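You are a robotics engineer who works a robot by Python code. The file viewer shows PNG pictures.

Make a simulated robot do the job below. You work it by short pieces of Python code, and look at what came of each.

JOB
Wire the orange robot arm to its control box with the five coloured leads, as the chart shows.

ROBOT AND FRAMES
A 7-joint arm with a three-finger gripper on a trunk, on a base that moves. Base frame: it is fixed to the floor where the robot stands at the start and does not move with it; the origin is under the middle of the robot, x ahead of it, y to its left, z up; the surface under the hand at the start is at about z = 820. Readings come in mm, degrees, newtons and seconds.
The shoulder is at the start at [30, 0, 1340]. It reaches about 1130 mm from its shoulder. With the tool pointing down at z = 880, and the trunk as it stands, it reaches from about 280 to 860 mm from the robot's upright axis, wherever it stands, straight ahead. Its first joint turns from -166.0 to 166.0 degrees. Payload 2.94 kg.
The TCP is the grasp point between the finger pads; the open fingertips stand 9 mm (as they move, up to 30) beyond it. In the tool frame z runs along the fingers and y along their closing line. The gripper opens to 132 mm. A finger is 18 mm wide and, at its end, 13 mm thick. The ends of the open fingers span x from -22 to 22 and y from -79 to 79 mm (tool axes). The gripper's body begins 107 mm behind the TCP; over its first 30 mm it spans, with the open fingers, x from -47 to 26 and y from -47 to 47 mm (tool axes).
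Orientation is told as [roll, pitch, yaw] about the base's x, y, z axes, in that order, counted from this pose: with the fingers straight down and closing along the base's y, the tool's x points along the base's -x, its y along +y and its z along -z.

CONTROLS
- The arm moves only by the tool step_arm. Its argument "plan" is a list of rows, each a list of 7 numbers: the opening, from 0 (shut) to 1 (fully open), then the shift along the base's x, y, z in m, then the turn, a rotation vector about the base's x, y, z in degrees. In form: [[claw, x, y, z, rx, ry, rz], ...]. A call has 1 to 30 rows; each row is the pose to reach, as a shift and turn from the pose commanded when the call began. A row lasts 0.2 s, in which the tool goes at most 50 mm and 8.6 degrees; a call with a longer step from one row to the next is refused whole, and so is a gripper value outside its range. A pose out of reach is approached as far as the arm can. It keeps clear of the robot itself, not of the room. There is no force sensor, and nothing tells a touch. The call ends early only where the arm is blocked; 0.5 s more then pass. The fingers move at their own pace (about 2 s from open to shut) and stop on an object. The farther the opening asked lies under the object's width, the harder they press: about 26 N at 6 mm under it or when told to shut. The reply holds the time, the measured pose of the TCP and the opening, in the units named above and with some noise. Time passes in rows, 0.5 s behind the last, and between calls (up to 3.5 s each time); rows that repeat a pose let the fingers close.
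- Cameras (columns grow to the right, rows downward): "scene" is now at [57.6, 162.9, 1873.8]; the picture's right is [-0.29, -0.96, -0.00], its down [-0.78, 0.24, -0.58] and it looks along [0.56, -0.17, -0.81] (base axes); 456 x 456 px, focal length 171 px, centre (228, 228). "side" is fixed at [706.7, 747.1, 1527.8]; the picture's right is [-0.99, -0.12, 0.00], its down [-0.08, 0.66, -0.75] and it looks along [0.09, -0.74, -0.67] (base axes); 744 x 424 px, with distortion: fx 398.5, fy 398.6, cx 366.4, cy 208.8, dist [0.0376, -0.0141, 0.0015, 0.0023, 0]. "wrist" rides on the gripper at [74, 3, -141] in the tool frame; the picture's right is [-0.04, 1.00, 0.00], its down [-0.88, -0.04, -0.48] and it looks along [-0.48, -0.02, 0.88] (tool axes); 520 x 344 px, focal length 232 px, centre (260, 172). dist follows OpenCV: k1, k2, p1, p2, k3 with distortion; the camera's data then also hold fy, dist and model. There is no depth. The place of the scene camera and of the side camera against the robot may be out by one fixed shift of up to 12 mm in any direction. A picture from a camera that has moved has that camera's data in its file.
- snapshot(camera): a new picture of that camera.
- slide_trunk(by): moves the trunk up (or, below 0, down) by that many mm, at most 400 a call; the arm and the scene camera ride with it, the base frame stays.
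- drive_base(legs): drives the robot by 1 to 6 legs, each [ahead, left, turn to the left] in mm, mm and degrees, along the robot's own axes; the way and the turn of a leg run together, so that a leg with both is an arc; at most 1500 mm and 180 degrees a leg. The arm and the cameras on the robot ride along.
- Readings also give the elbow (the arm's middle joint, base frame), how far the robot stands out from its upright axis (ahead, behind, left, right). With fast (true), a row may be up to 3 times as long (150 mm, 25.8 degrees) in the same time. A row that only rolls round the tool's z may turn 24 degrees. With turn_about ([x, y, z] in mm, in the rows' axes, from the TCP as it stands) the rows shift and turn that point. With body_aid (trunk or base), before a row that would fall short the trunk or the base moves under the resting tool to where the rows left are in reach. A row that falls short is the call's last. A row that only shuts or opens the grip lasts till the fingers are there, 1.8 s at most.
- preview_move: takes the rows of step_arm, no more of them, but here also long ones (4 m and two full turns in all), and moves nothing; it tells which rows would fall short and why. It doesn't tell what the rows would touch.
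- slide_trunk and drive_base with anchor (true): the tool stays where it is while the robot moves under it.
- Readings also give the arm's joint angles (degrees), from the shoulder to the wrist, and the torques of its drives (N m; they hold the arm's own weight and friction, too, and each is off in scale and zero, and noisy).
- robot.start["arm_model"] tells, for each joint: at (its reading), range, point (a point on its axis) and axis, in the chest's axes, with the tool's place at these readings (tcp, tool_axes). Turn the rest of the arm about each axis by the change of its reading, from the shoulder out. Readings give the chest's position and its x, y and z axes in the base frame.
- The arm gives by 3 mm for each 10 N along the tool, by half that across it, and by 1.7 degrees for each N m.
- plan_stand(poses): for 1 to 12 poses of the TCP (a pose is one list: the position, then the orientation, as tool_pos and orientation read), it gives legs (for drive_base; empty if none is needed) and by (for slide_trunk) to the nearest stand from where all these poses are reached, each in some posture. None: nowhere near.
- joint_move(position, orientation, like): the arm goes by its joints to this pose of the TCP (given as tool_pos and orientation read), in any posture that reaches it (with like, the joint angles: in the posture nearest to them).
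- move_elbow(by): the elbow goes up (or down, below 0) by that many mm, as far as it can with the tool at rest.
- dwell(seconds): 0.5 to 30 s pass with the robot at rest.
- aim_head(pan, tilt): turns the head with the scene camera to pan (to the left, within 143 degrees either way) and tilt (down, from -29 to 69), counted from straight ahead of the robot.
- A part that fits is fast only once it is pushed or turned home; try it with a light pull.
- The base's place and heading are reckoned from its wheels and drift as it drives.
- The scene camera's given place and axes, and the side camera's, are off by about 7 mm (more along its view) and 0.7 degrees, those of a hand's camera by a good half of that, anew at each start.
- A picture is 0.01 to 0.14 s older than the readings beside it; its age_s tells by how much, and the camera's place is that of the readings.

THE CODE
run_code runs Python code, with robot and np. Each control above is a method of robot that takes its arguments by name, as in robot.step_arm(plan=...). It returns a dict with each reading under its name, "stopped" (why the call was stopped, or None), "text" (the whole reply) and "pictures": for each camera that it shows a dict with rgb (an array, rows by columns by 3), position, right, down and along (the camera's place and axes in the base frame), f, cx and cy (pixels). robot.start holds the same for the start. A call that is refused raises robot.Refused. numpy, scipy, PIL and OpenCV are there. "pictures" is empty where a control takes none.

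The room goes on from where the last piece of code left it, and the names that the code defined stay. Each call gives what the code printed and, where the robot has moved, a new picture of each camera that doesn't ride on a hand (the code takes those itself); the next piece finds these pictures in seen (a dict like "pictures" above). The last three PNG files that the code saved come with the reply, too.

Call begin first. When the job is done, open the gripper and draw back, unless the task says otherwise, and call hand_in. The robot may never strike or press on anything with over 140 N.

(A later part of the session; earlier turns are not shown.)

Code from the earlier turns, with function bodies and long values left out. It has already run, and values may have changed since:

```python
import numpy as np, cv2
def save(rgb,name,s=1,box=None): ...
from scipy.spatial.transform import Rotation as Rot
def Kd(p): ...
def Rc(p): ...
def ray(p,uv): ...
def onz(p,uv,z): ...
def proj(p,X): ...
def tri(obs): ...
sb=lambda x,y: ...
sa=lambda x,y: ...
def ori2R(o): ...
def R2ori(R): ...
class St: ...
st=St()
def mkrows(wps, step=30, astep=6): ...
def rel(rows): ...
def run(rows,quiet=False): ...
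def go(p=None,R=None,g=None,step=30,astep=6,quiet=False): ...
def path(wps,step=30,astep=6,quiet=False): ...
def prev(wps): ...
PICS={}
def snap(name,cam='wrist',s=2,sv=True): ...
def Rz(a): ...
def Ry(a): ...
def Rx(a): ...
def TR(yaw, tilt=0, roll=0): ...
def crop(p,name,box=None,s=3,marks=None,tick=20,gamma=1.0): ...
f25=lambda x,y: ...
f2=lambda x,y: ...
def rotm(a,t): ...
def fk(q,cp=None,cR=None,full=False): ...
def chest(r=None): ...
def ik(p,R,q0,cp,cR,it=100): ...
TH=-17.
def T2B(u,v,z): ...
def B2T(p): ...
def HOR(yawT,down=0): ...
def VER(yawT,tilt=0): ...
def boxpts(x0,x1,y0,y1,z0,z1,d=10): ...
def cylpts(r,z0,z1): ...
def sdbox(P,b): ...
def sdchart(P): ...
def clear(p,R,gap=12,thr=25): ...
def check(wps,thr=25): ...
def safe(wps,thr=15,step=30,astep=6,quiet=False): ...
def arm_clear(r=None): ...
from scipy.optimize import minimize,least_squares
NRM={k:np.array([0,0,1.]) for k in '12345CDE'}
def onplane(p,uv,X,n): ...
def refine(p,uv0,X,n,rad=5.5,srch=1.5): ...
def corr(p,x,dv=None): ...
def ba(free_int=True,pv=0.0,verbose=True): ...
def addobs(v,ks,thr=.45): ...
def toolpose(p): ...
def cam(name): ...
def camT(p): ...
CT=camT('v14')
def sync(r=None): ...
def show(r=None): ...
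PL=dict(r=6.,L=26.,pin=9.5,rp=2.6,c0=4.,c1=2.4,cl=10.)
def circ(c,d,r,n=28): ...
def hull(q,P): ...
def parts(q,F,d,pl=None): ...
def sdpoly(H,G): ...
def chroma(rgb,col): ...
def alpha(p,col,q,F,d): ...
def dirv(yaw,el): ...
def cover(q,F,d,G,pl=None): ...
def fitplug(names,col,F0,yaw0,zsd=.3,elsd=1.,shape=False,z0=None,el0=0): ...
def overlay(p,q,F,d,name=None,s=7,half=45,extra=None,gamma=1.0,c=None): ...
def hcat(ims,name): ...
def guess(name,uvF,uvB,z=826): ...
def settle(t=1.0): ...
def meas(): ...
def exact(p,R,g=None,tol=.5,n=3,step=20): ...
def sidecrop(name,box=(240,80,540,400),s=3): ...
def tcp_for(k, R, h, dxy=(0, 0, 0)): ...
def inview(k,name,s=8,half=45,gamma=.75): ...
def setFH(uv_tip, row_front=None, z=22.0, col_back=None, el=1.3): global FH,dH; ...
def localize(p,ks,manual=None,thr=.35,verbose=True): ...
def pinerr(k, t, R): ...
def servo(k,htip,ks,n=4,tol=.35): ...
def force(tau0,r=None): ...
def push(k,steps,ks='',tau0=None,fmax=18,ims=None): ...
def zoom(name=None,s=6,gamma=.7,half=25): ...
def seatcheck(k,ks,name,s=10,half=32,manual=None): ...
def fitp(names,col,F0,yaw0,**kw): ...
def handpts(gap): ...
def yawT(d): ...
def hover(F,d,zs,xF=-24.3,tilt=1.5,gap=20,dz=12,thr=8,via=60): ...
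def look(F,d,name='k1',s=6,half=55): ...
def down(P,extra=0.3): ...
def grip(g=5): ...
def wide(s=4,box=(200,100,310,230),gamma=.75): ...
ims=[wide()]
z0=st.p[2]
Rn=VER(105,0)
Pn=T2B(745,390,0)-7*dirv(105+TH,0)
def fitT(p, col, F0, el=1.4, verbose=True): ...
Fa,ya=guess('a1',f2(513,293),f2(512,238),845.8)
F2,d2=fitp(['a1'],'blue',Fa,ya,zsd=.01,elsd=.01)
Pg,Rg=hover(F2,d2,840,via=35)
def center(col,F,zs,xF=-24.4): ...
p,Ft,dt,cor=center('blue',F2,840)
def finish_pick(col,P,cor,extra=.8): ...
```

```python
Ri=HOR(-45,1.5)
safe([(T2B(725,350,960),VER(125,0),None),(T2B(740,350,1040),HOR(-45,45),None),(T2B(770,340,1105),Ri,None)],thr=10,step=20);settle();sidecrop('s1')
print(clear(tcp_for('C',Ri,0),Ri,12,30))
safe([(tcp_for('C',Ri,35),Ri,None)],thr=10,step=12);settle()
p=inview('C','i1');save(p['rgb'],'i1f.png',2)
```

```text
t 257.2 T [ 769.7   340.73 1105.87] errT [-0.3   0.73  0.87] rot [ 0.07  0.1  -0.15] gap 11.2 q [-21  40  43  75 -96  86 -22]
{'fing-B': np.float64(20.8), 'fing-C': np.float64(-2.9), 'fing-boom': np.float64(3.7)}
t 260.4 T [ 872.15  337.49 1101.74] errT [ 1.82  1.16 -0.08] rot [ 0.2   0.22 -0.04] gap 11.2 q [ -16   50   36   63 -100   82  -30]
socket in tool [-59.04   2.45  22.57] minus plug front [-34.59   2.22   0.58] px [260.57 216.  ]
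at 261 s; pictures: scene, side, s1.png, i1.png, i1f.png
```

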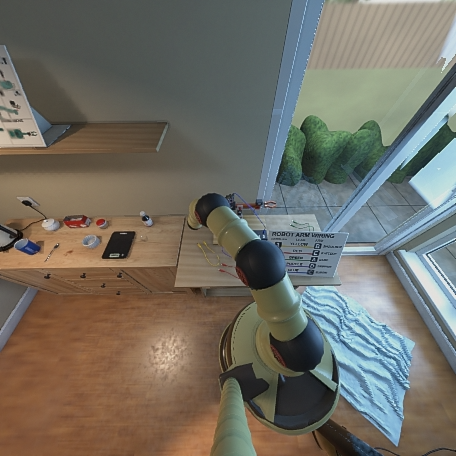

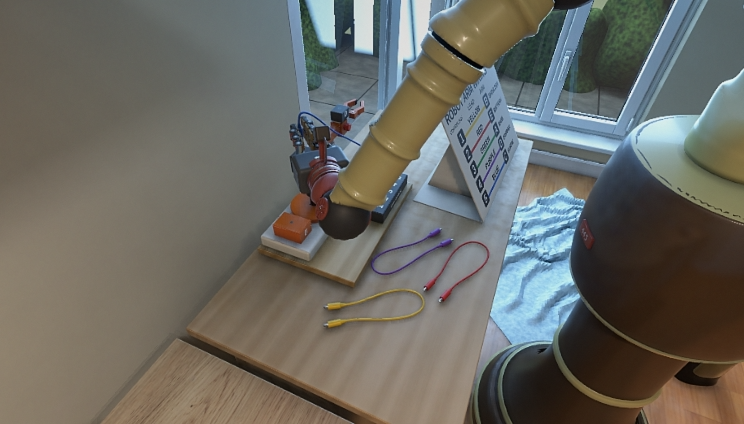

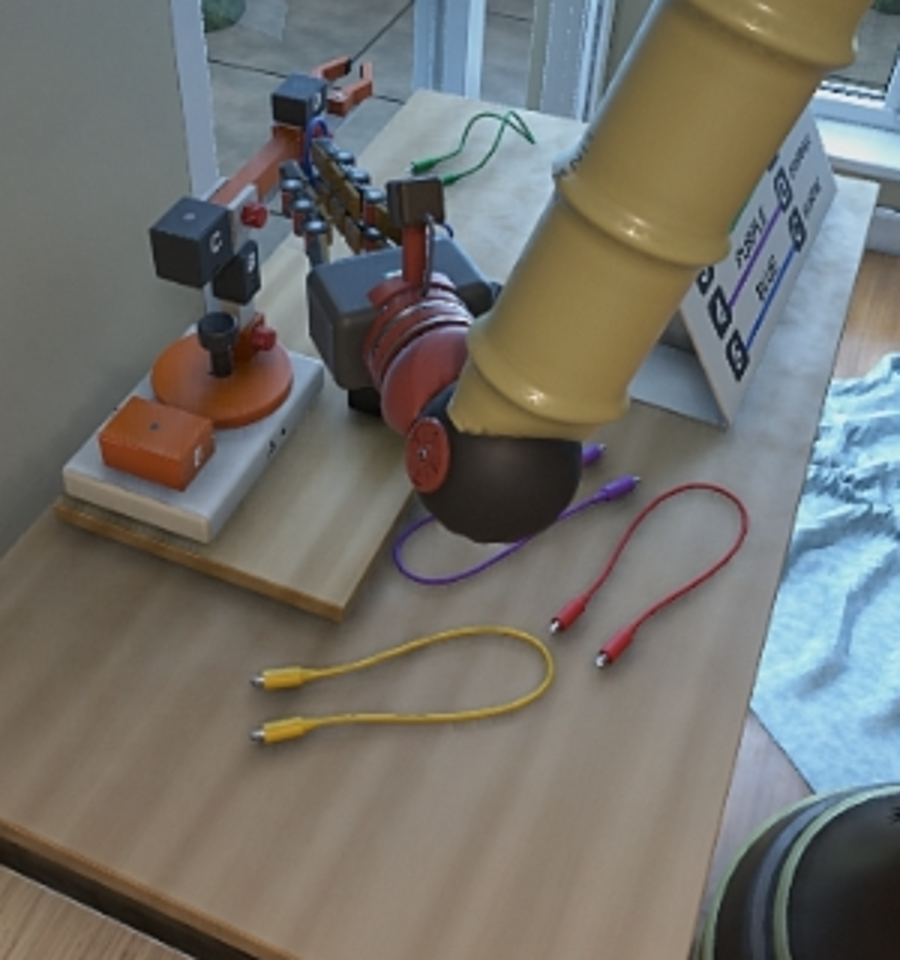

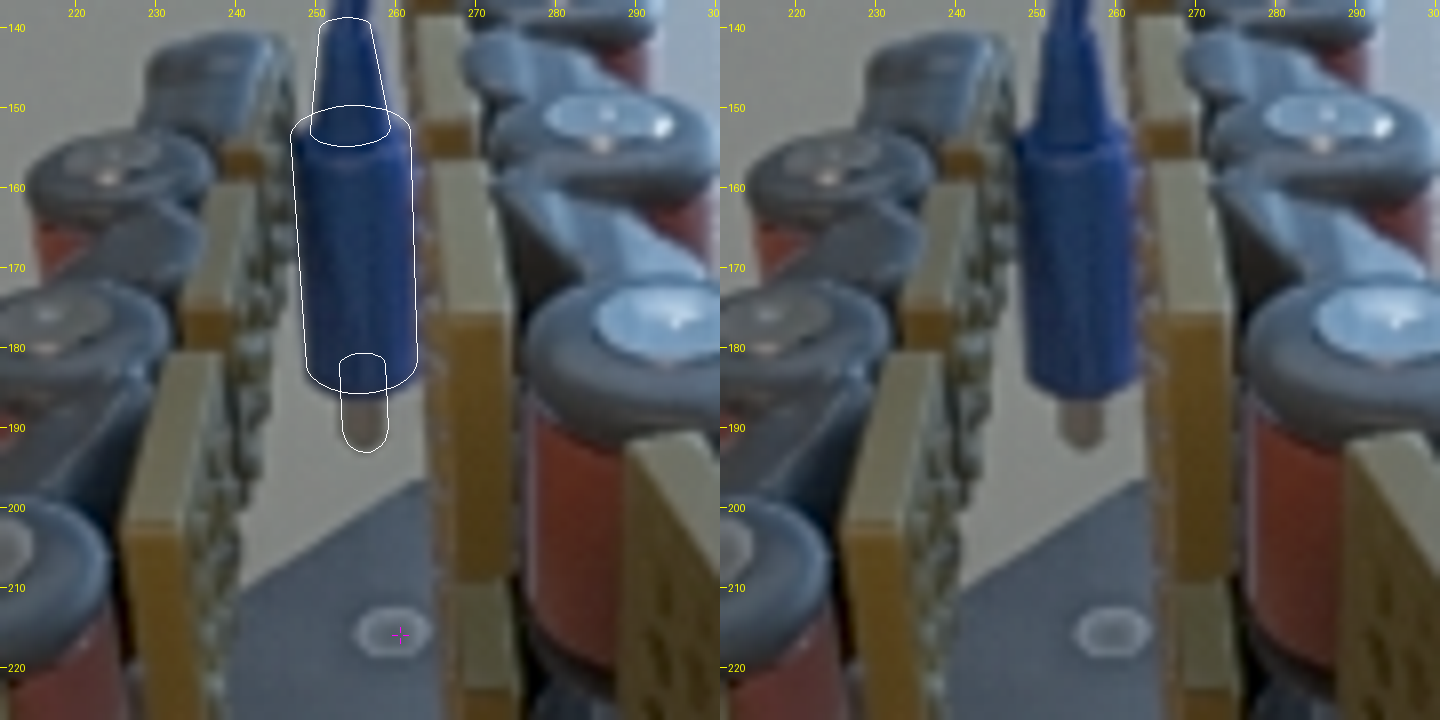

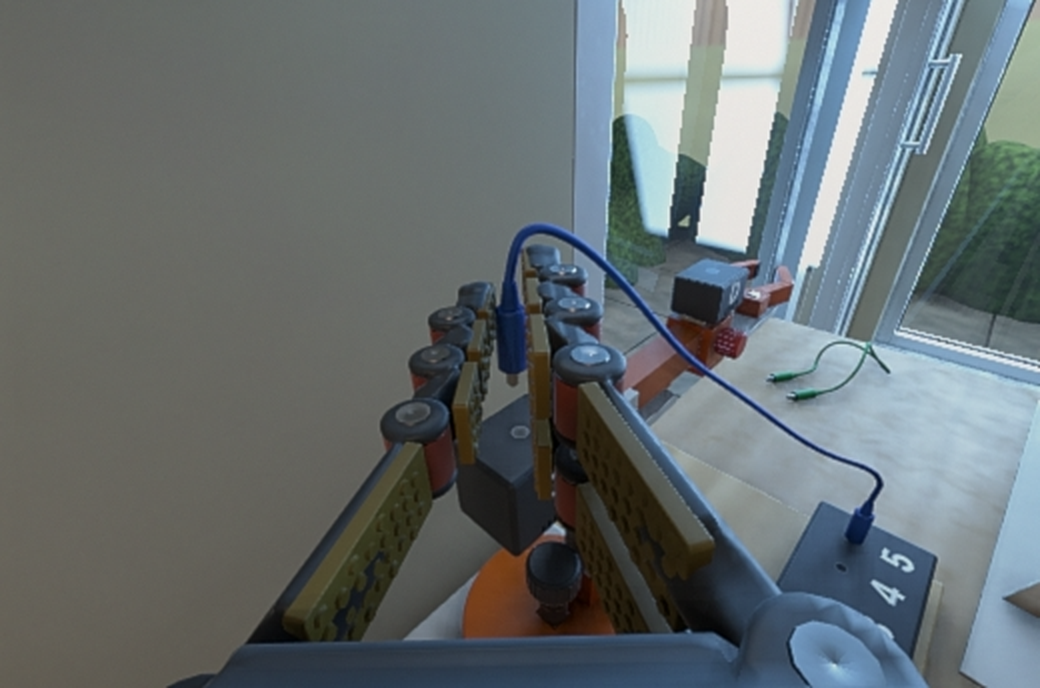

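```python
setFH((255.4,192.8),186.3,22.,254.2)
def servo(k,htip,ks,n=4,tol=.6,gain=.75):
    for i in range(n):
        p=snap('tmp',sv=False);t,R=localize(p,ks);e,h=pinerr(k,t,R);print('  lateral T',B2T(e),'tool',(R.T@e),'h',round(h,2))
        if np.linalg.norm(e)<tol and abs(h-htip)<1.2: break
        if i==n-1: break
        go(st.p-e*(1 if np.linalg.norm(e)>2 else gain)+(htip-h)*NRM[k],step=6,quiet=True);settle(.8)
    return e,h
e,h=servo('C',5,'CD4')
p=inview('C','i1')
```

```text
FH [-24.53  -0.29  22.  ] dH [-99.92  -3.32   2.27] res [ 0.    0.44 -0.41 -0.  ]
loc {'D': [355.9, 134.9], '4': [420.2, 283.3]} dT [-0.94 -0.04 -0.02] res 0.06
  lateral T [1.44 1.78 0.  ] tool [-0.01 -2.28 -0.25] h 24.43
loc {'D': [355.8, 120.6]} dT [ 0.1   0.15 -0.35] res 0.04
  lateral T [-0.54 -1.02  0.  ] tool [0.01 1.1  0.35] h 5.4
loc {'C': [255.5, 197.0], 'D': [357.3, 117.8], '4': [422.5, 273.9]} dT [ 0.14  0.18 -0.42] res 1.61
  lateral T [-0.32  0.01  0.  ] tool [-0.01  0.22 -0.23] h 4.34
socket in tool [-39.64  -1.06  22.34] minus plug front [-15.11  -0.78   0.34] px [255.27 197.84]
at 265 s; pictures: scene, side, i1.png
```

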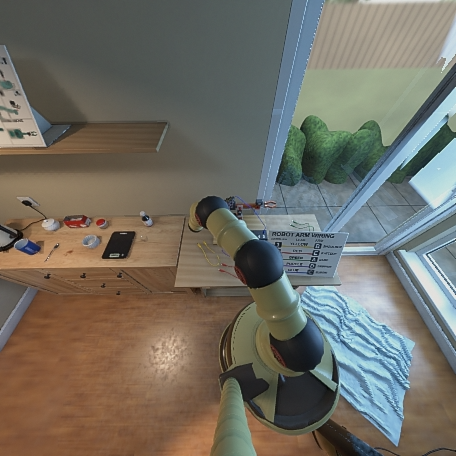

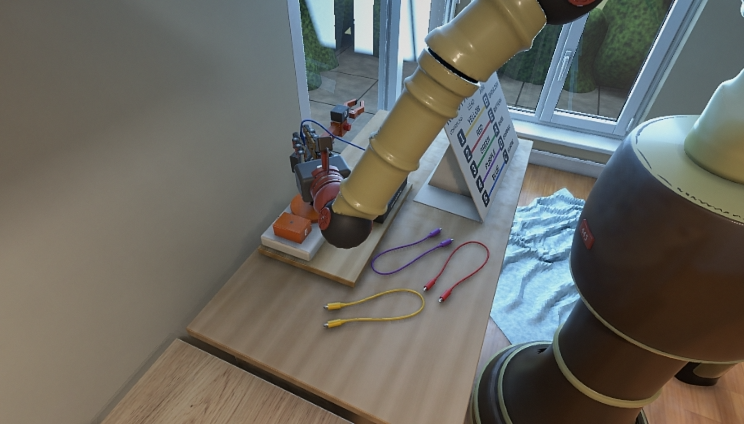

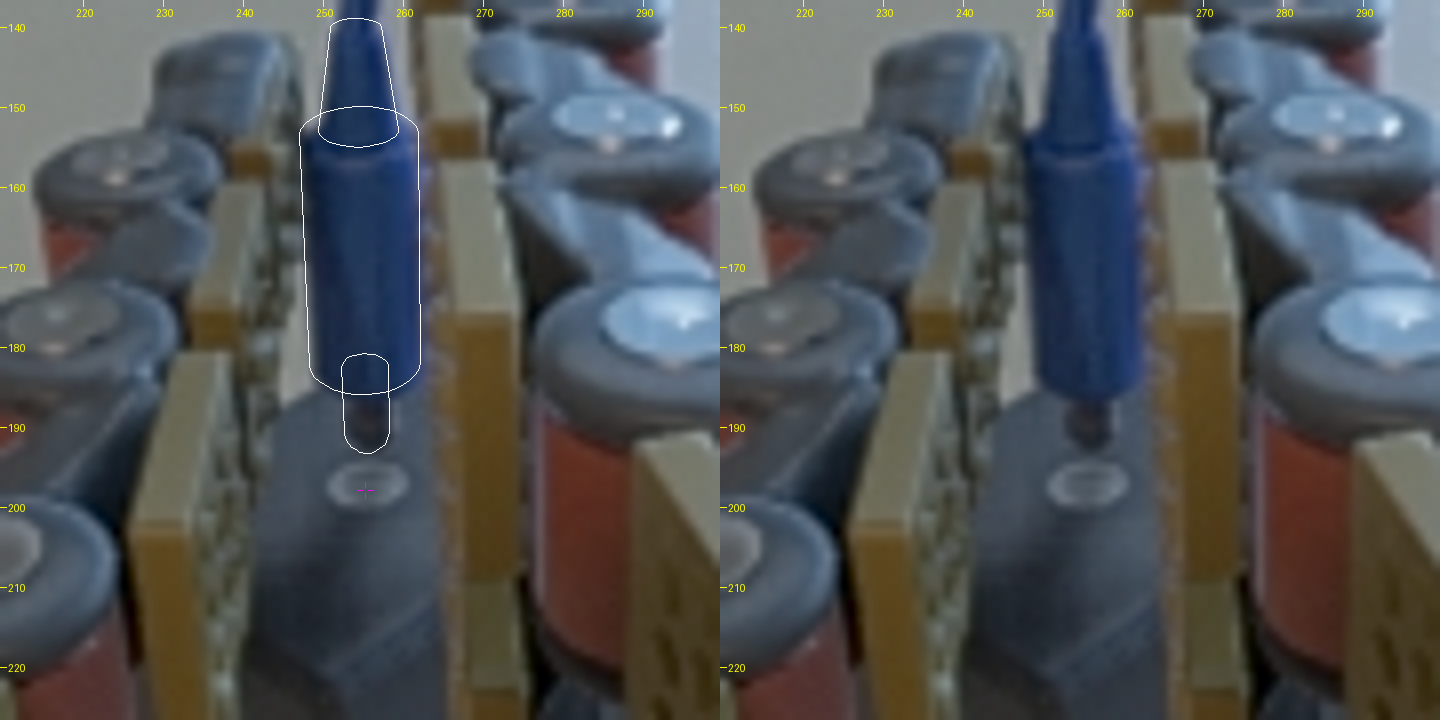

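```python
ims=[];tau0=push('C',[3,2,2,2],ks='4',fmax=6,ims=ims);hcat(ims,'i2')
```

```text
cmd h 2.1 meas h 2.0 lat tool [-0.01  0.59 -0.45] F(T) [-0.12  0.34  0.23] rot [-0.13 -0.29 -0.08] gap 11.2
cmd h 0.1 meas h -0.4 lat tool [0.01 0.93 0.39] F(T) [-0.57 -0.4  -0.31] rot [-0.1  -0.35  0.01] gap 11.2
cmd h -1.9 meas h -1.4 lat tool [0.   0.94 0.09] F(T) [-0.1  -2.18 -2.4 ] rot [ 0.04 -0.04  0.01] gap 11.2
cmd h -3.9 meas h -2.5 lat tool [-0.    0.79 -0.12] F(T) [ 0.57 -2.17 -3.26] rot [0.02 0.07 0.01] gap 11.2
at 270 s; pictures: scene, side, i2.png
```

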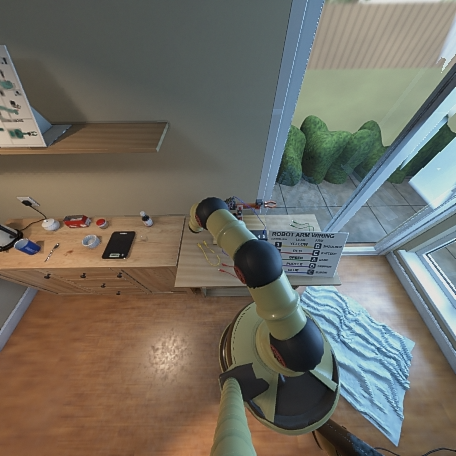

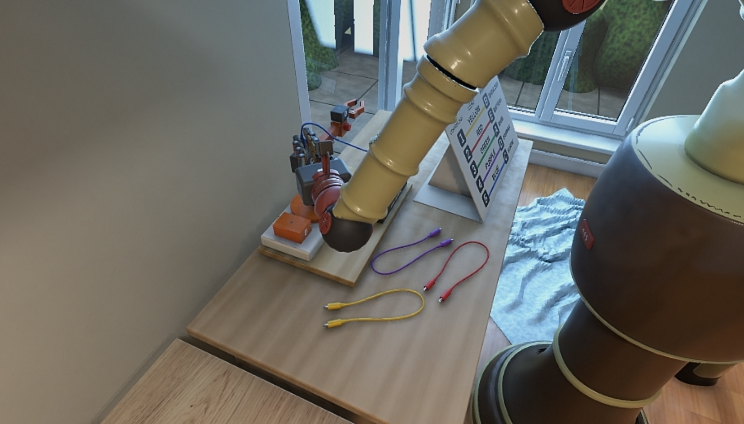

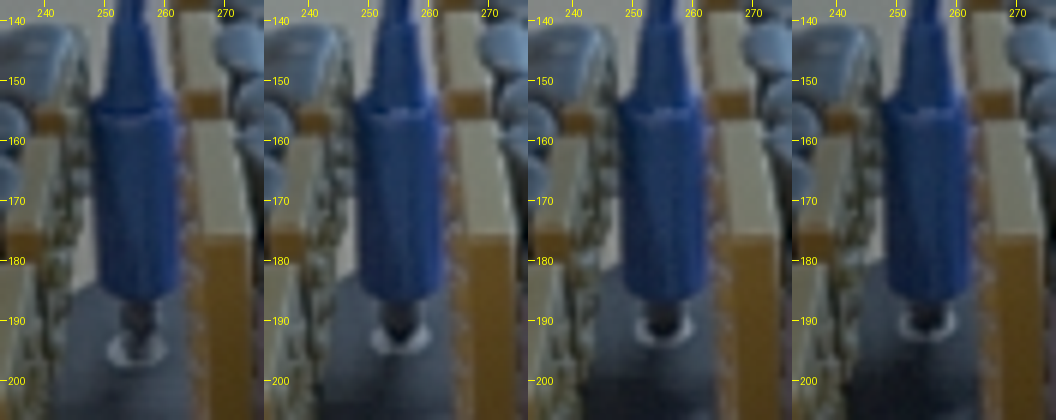

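```python
ims=[];push('C',[2.5,2.5,2.5,2,2,2,2,2],ks='',tau0=tau0,fmax=18,ims=ims);hcat(ims[-6:],'i2')
```

```text
cmd h -6.4 meas h -3.9 lat tool [-0.    1.4  -0.14] F(T) [ 0.43 -1.55 -6.55] rot [-0.02  0.28 -0.02] gap 11.2
cmd h -8.9 meas h -4.4 lat tool [-0.    0.09 -0.23] F(T) [  0.86  -1.18 -10.22] rot [ 0.06  0.5  -0.07] gap 11.2
cmd h -11.4 meas h -8.7 lat tool [ 0.02 -0.52  0.82] F(T) [ 0.78 -1.73 -8.21] rot [-0.02  0.38  0.01] gap 11.2
cmd h -13.4 meas h -8.7 lat tool [0.02 0.14 0.92] F(T) [  1.38  -1.58 -10.36] rot [0.03 0.5  0.04] gap 11.2
cmd h -15.4 meas h -9.1 lat tool [0.01 0.35 0.43] F(T) [  1.12  -2.67 -13.78] rot [0.16 0.76 0.17] gap 11.2
cmd h -17.4 meas h -9.7 lat tool [ 0.   -0.13  0.36] F(T) [  3.61  -2.01 -18.2 ] rot [-0.01  0.99  0.06] gap 11.2
at 276 s; pictures: scene, side, i2.png
```

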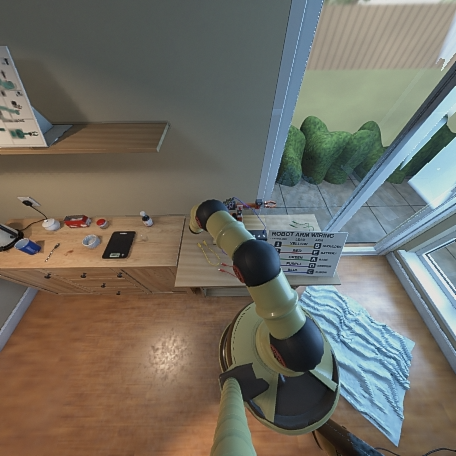

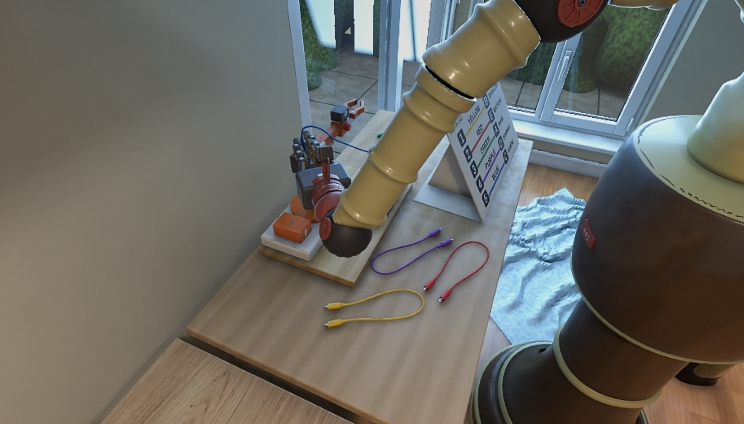

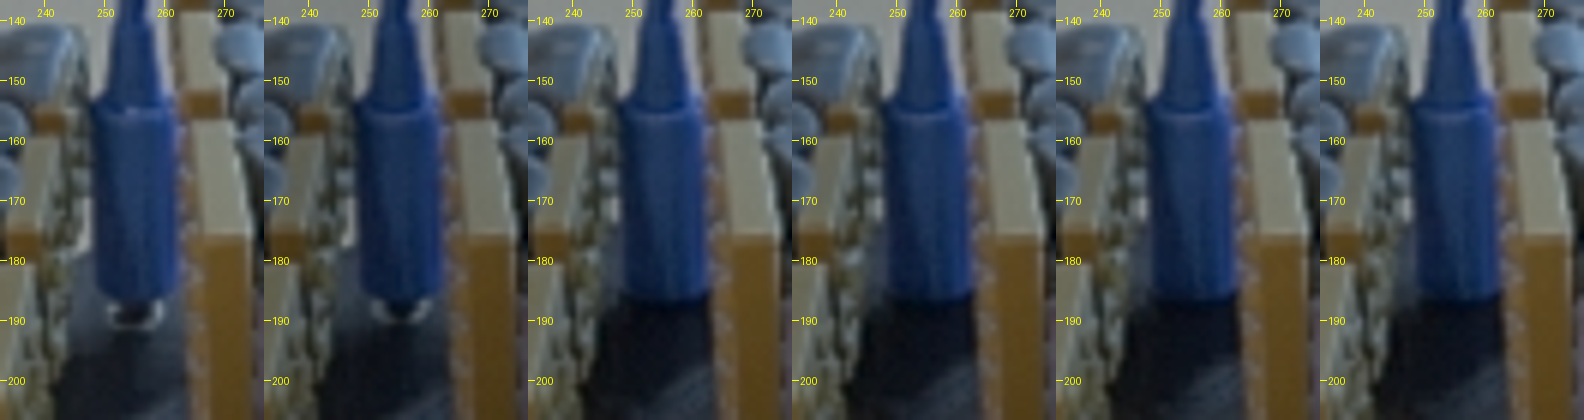

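```python
push('C',[-4.5,-3.5,-1.5],ks='',tau0=tau0,fmax=30)
go(st.p-[0,0,1.0],quiet=True);go(g=22/132,quiet=True);settle(1.5)
go(st.p+[0,0,3]-st.R[:,2]*28,step=8,quiet=True)
go(st.p-st.R[:,2]*10+[0,0,5],g=60/132,step=8,quiet=True);settle(1.5)
p,q=seatcheck('C','D1234','i1');save(p['rgb'],'i1f.png',2)
```

```text
cmd h -12.9 meas h -9.9 lat tool [0.01 0.32 0.42] F(T) [-1.37 -1.77 -9.6 ] rot [0.17 0.69 0.15] gap 11.2
cmd h -9.4 meas h -8.5 lat tool [-0.03  0.89 -1.15] F(T) [-3.79 -2.13 -0.65] rot [0.24 0.15 0.02] gap 11.2
cmd h -7.9 meas h -8.5 lat tool [0.   0.32 0.12] F(T) [-4.11 -2.5   1.9 ] rot [ 0.2  -0.04 -0.  ] gap 11.2
loc {'D': [346.7, 108.2]} dT [ 0.01  0.02 -0.04] res 0.01
at 286 s; pictures: scene, side, i1.png, i1f.png
```

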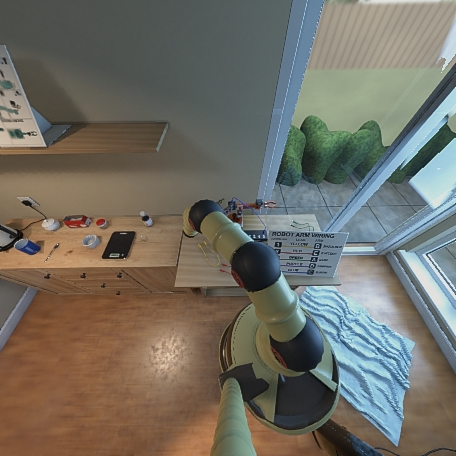

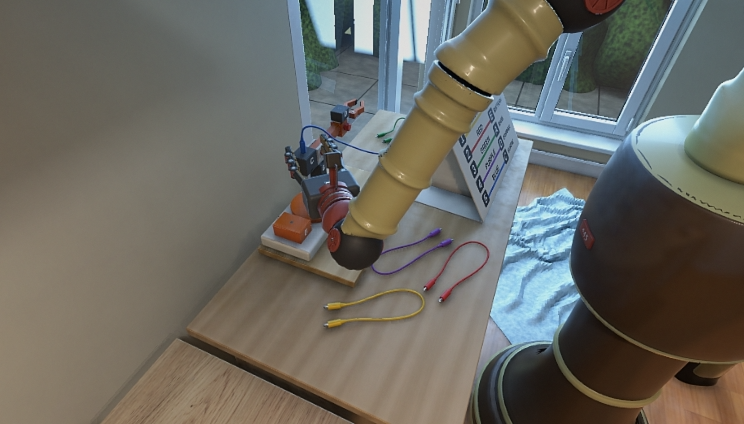

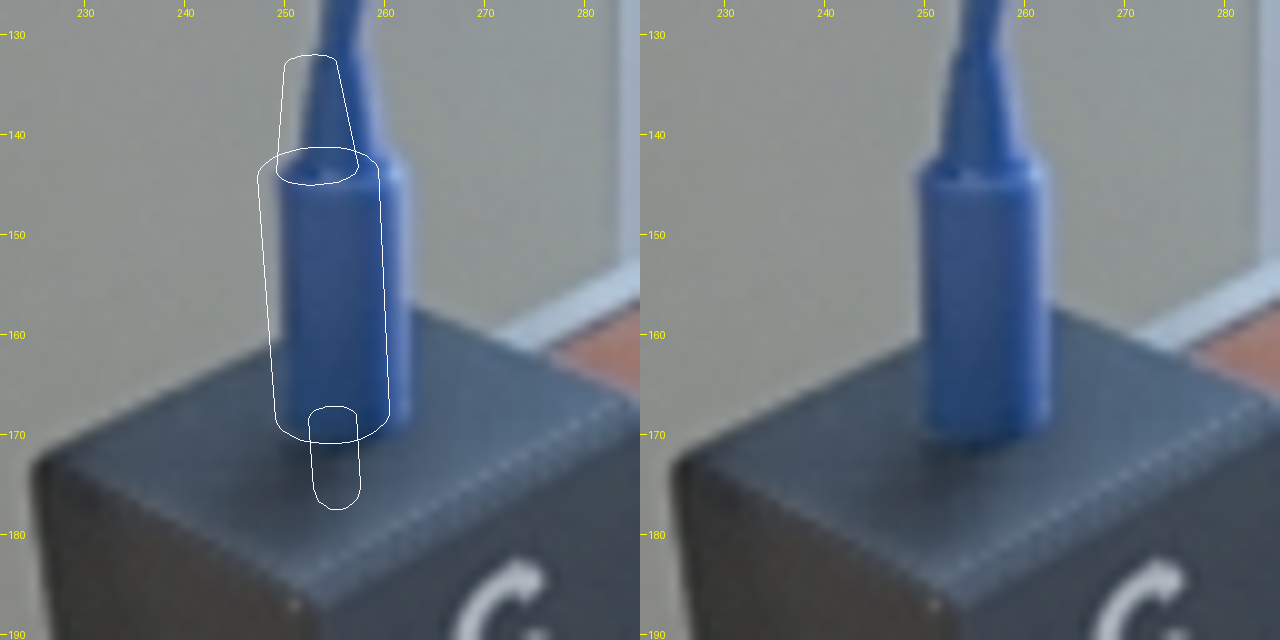

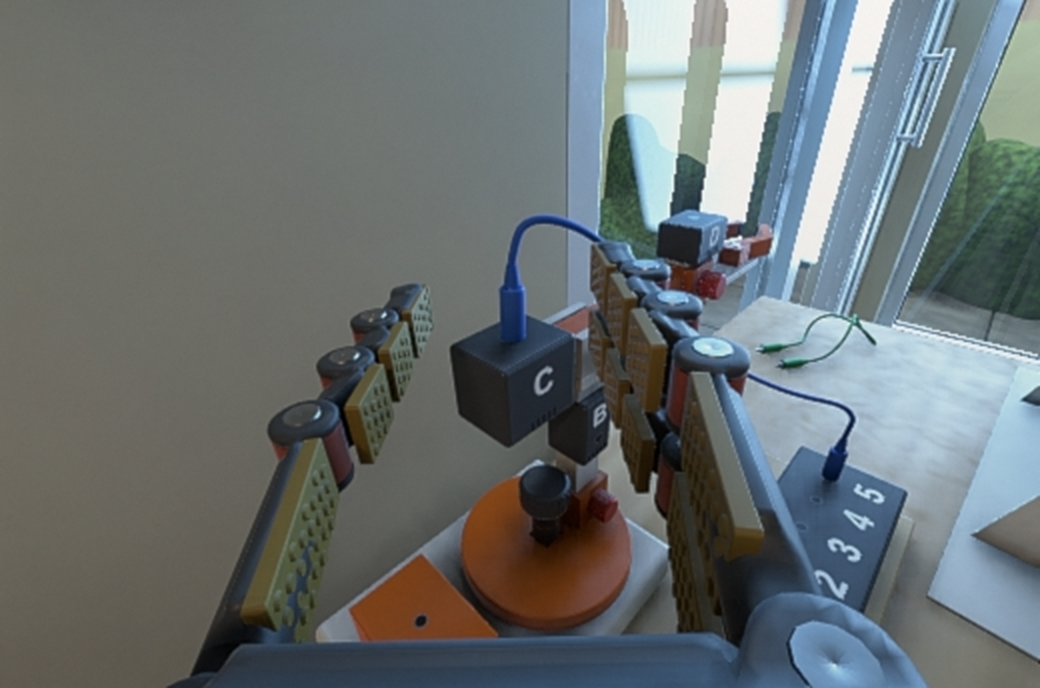

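```python
safe([(st.p-st.R[:,2]*70+[0,0,10],None,None),(T2B(700,380,1050),HOR(-45,45),None),(T2B(640,330,1000),VER(135,0),None),(T2B(620,310,980),VER(10,0),None),(T2B(600,260,930),VER(-125,0),None)],thr=15);settle()
snap('a1',s=2.5)
```

```text
would fall short: row 8, 9 (row 8: joint 5 at its end (1 is at the shoulder); short by 0.0 mm and 9.0 degrees; another posture of the arm reaches the last pose; with body_aid the robot looks for a place from which the rows are in reach)
Traceback (most recent call last):
  File "code49", line 2, in <module>
    safe([(st.p-st.R[:,2]*70+[0,0,10],None,None),(T2B(700,380,1050),HOR(-45,45),None),(T2B(640,330,1000),VER(135,0),None),(T2B(620,310,980),VER(10,0),None),(T2B(600,260,930),VER(-125,0),None)],thr=15);settle()
    ~~~~^^^^^^^^^^^^^^^^^^^^^^^^^^^^^^^^^^^^^^^^^^^^^^^^^^^^^^^^^^^^^^^^^^^^^^^^^^^^^^^^^^^^^^^^^^^^^^^^^^^^^^^^^^^^^^^^^^^^^^^^^^^^^^^^^^^^^^^^^^^^^^^^^^^^^^^^^^^^^^^^^^^^^^^^^^^^^^^^^^^^^^^^^^^^^^^^
  File "code10", line 43, in safe
    if 'every row is in reach' not in r['text']: print(r['text']); raise RuntimeError('reach')
                                                                   ^^^^^^^^^^^^^^^^^^^^^^^^^^^
RuntimeError: reach
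at 286 s; pictures: scene, side
```

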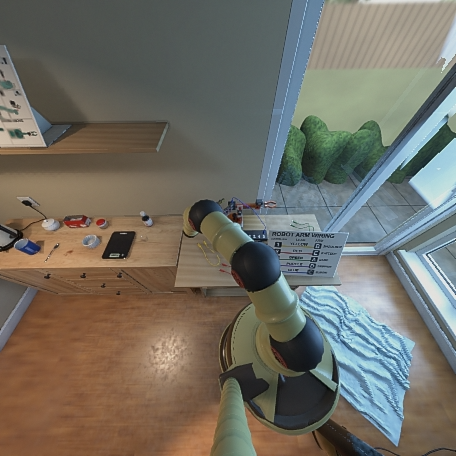

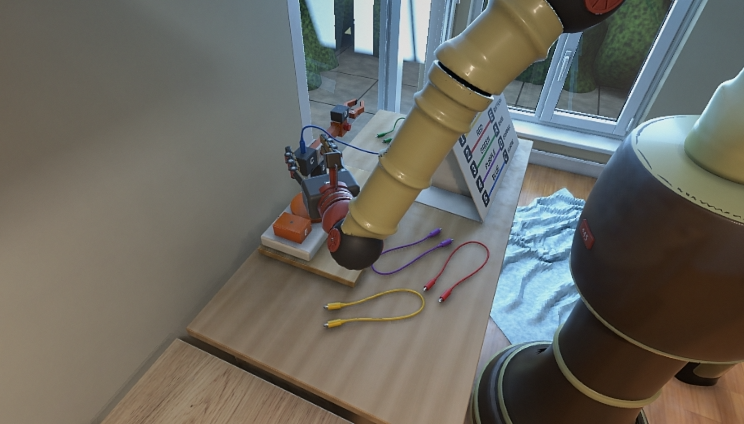

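```python
safe([(st.p-st.R[:,2]*70+[0,0,10],None,None),(T2B(700,380,1050),HOR(-45,45),None),(T2B(640,330,1000),VER(135,0),None)],thr=15);settle();print(st.r['text'])
prev([(T2B(620,310,980),VER(10,0),None),(T2B(600,260,930),VER(-125,0),None)])
```

```text
t 290.5 T [ 638.43  330.65 1001.74] errT [-1.57  0.65  1.74] rot [-0.19 -0.1  -0.05] gap 59.9 q [   0   29   23  103   -1   25 -117]
time_s: 291.5
tool_pos: [708.0, 130.7, 1003.2]
orientation: [0.3, 0.2, 117.8]
finger_gap: 59.9
joint angles: [-0.1, 29.2, 22.9, 102.7, -0.7, 25.0, -117.3]
joint torques: [0.14, -30.15, -18.43, -6.51, -0.13, 0.01, 0.13]
elbow: [486.5, 130.0, 1632.1]
trunk travel left (down, up): [-394.0, 146.0]
robot x, y, heading: [147.2, 131.0, 0.2]
stands out: [614.0, 288.0, 276.0, 270.0]
chest position: [154.2, 131.0, 1328.7]
chest axes: [[1.0, -0.0013, -0.0051], [0.0012, 1.0, -0.0009], [0.0051, 0.0009, 1.0]]
head pan, tilt: [-16.8, 54.3]
would fall short: row 5, 6 (row 5: joint 7 at its end (1 is at the shoulder); short by 7.0 mm and 91.0 degrees; another posture of the arm reaches the last pose; with body_aid the robot looks for a place from which the rows are in reach)
at 292 s; pictures: scene, side
```

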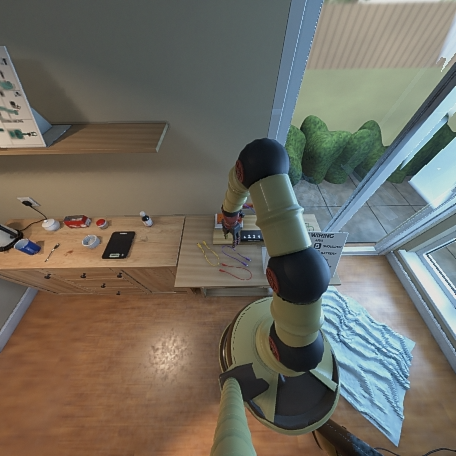

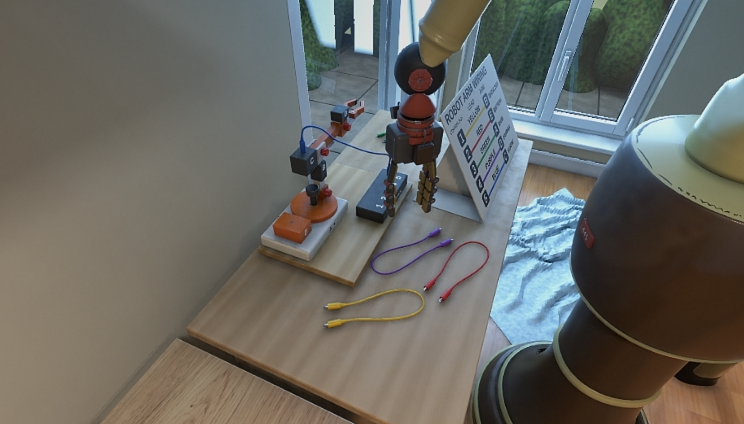

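```python
def run(rows,quiet=False):
    i=0
    while i<len(rows):
        ch=[]
        for row in rows[i:i+30]:
            if np.degrees(Rot.from_matrix(row[1]@st.R.T).magnitude())>165: break
            ch.append(row)
        i+=len(ch)
        r=robot.step_arm(plan=rel(ch)); st.r=r
        st.p,st.R,st.g=ch[-1]
        if r['stopped'] or np.linalg.norm(np.array(r['tool_pos'])-st.p)>20:
            print('STOPPED',r['text']); sync(r); raise RuntimeError('stopped')
    if not quiet: show()
    return r
def trunk(by):
    st.r=robot.slide_trunk(by=by,anchor=True);settle();print(st.r['chest position'],st.r['joint angles']);show();sync();st.off=np.zeros(3)
trunk(-80)
safe([(T2B(620,310,980),VER(10,0),None)],thr=15,quiet=True)
safe([(T2B(600,260,930),VER(-125,0),None)],thr=15);settle()
snap('a1',s=2.5)
```

```text
[152.9, 130.4, 1251.7] [-0.2, 21.4, 21.2, 104.0, -0.5, 33.1, -117.4]
t 294.4 T [ 638.45  330.99 1001.75] errT [-1.55  0.99  1.75] rot [-0.24 -0.04 -0.05] gap 59.9 q [   0   21   21  104    0   33 -117]
t 304.8 T [600.5  258.78 928.11] errT [ 0.5  -1.22 -1.89] rot [-0.27  0.29 -0.08] gap 59.9 q [  7  22  30 107   0  22 136]
at 306 s; pictures: scene, side, a1.png
```

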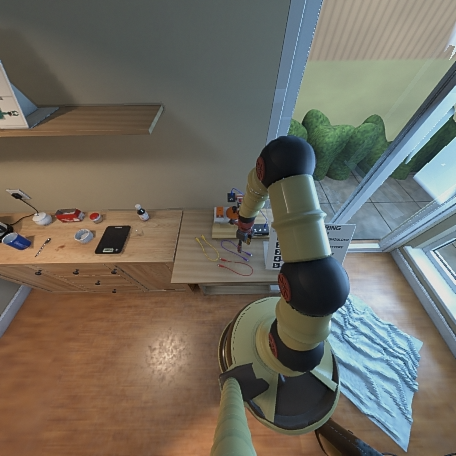

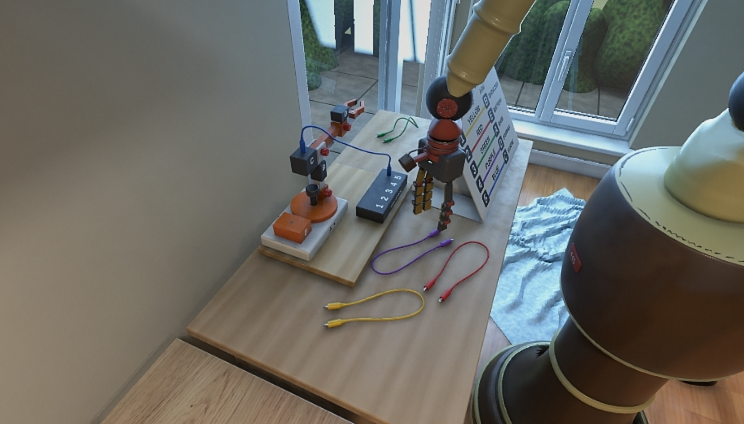

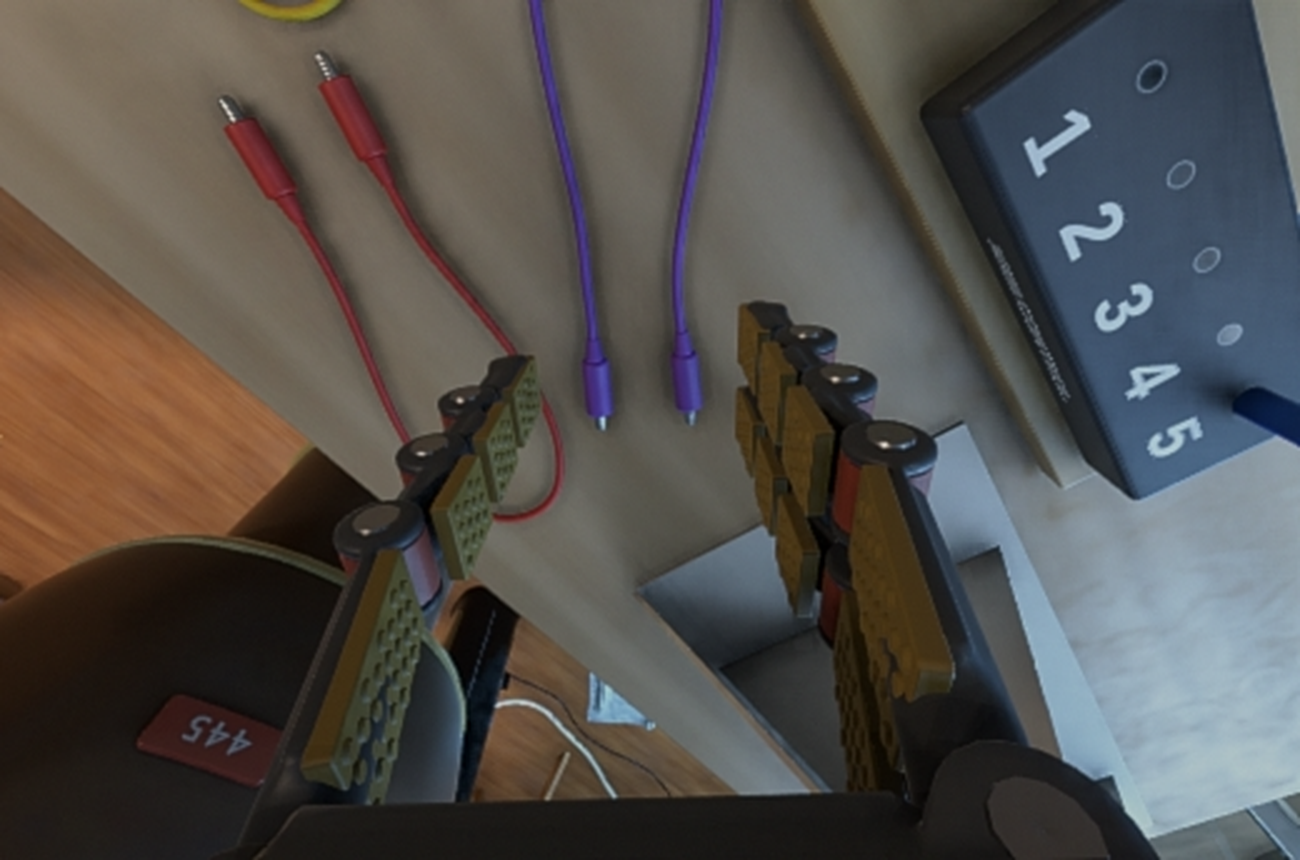

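```python
Fa,ya=guess('a1',f25(689,408),f25(684,354),825.8)
F2,d2=fitp(['a1'],'purple',Fa,ya,zsd=.01,elsd=.01)
Pg,Rg=hover(F2,d2,820,via=45)
p,Ft,dt,cor=center('purple',F2,820);overlay(p,CT,Ft,dt,'k1',s=6,half=55,gamma=.75);print(B2T(cor))
```

```text
plug T [589.23 207.81 825.8 ] yawT -120.4 el -0.0 r,L [ 6.  26.4] rms 0.27
clear at grip {'fing-table': -1.0}
exact: T [601.72 231.17 857.4 ] res [ 0.11  1.43 -1.7 ] off [-0.85  1.27  0.19] rot [ 0.06  0.37 -0.13] gap 20.3
in tool F [-25.24  -0.01  33.99] yaw 0.7 rms 0.12
[-0.61 -0.61  0.03]
at 312 s; pictures: scene, side, k1.png
```

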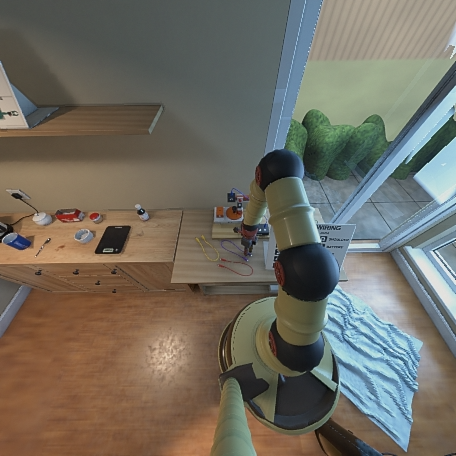

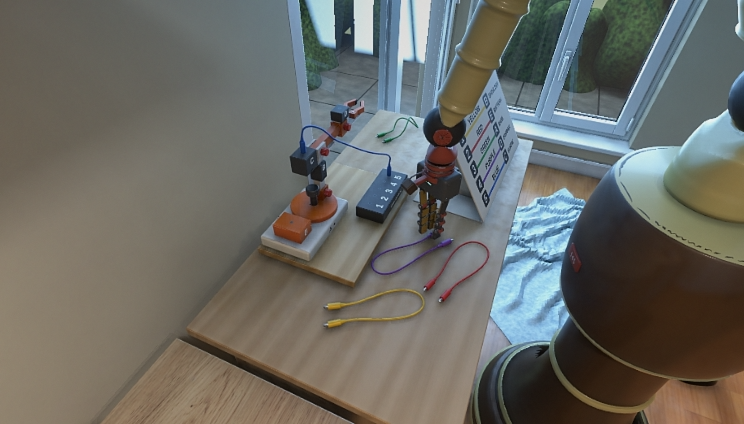

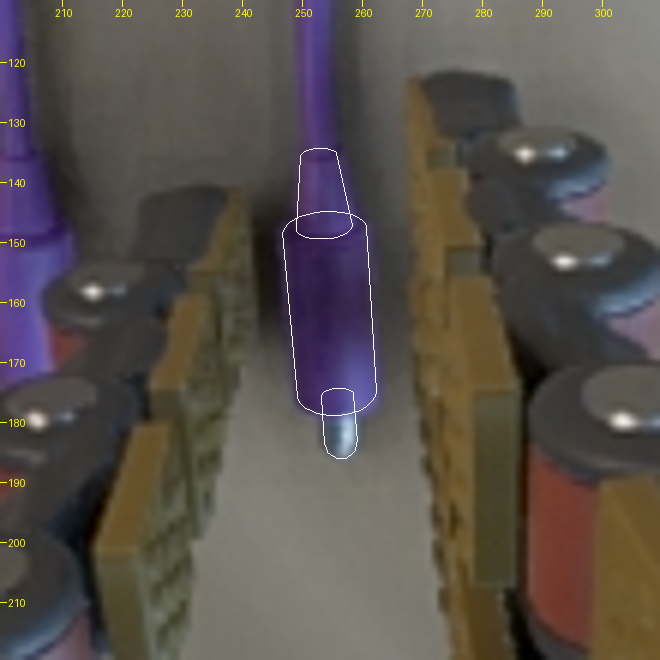

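```python
FH,dH=finish_pick('purple',Pg,cor*.5)
if 10<st.r['finger_gap']<13:
    safe([(T2B(620,290,1000),VER(-110,0),None),(T2B(640,320,1100),VER(0,0),None)],thr=15,quiet=True)
    safe([(T2B(650,350,1160),VER(135,0),None)],thr=15);settle();sidecrop('s1',(240,40,560,400))
    safe([(T2B(690,420,1190),HOR(-45,1.5),None)],thr=15,step=15);settle(2);sidecrop('s2',(240,40,560,400))
```

```text
t 313.6 T [601.47 229.29 847.62] errT [ 1.02 -1.41  1.12] rot [ 0.02  0.06 -0.22] gap 20.3 q [ 10  30  34 102  -4  15 132]
F [ 0.13  1.88 -9.3 ]
in tool F [-22.98  -0.05  21.99] yaw 0.4 rms 0.13
gap 11.4
in tool F [-24.23   0.08  21.99] yaw -0.9 rms 0.16
gap 11.4
t 329.4 T [ 649.54  349.65 1159.31] errT [-0.46 -0.35 -0.69] rot [ 0.21  0.34 -0.16] gap 11.4 q [  -2   11   18   98    0   52 -117]
t 336.1 T [ 689.99  418.89 1189.75] errT [-0.01 -1.11 -0.25] rot [-0.2   0.37  0.26] gap 11.4 q [-33  27  33  89 -85  91 -30]
at 339 s; pictures: scene, side, k4.png, s1.png, s2.png
```

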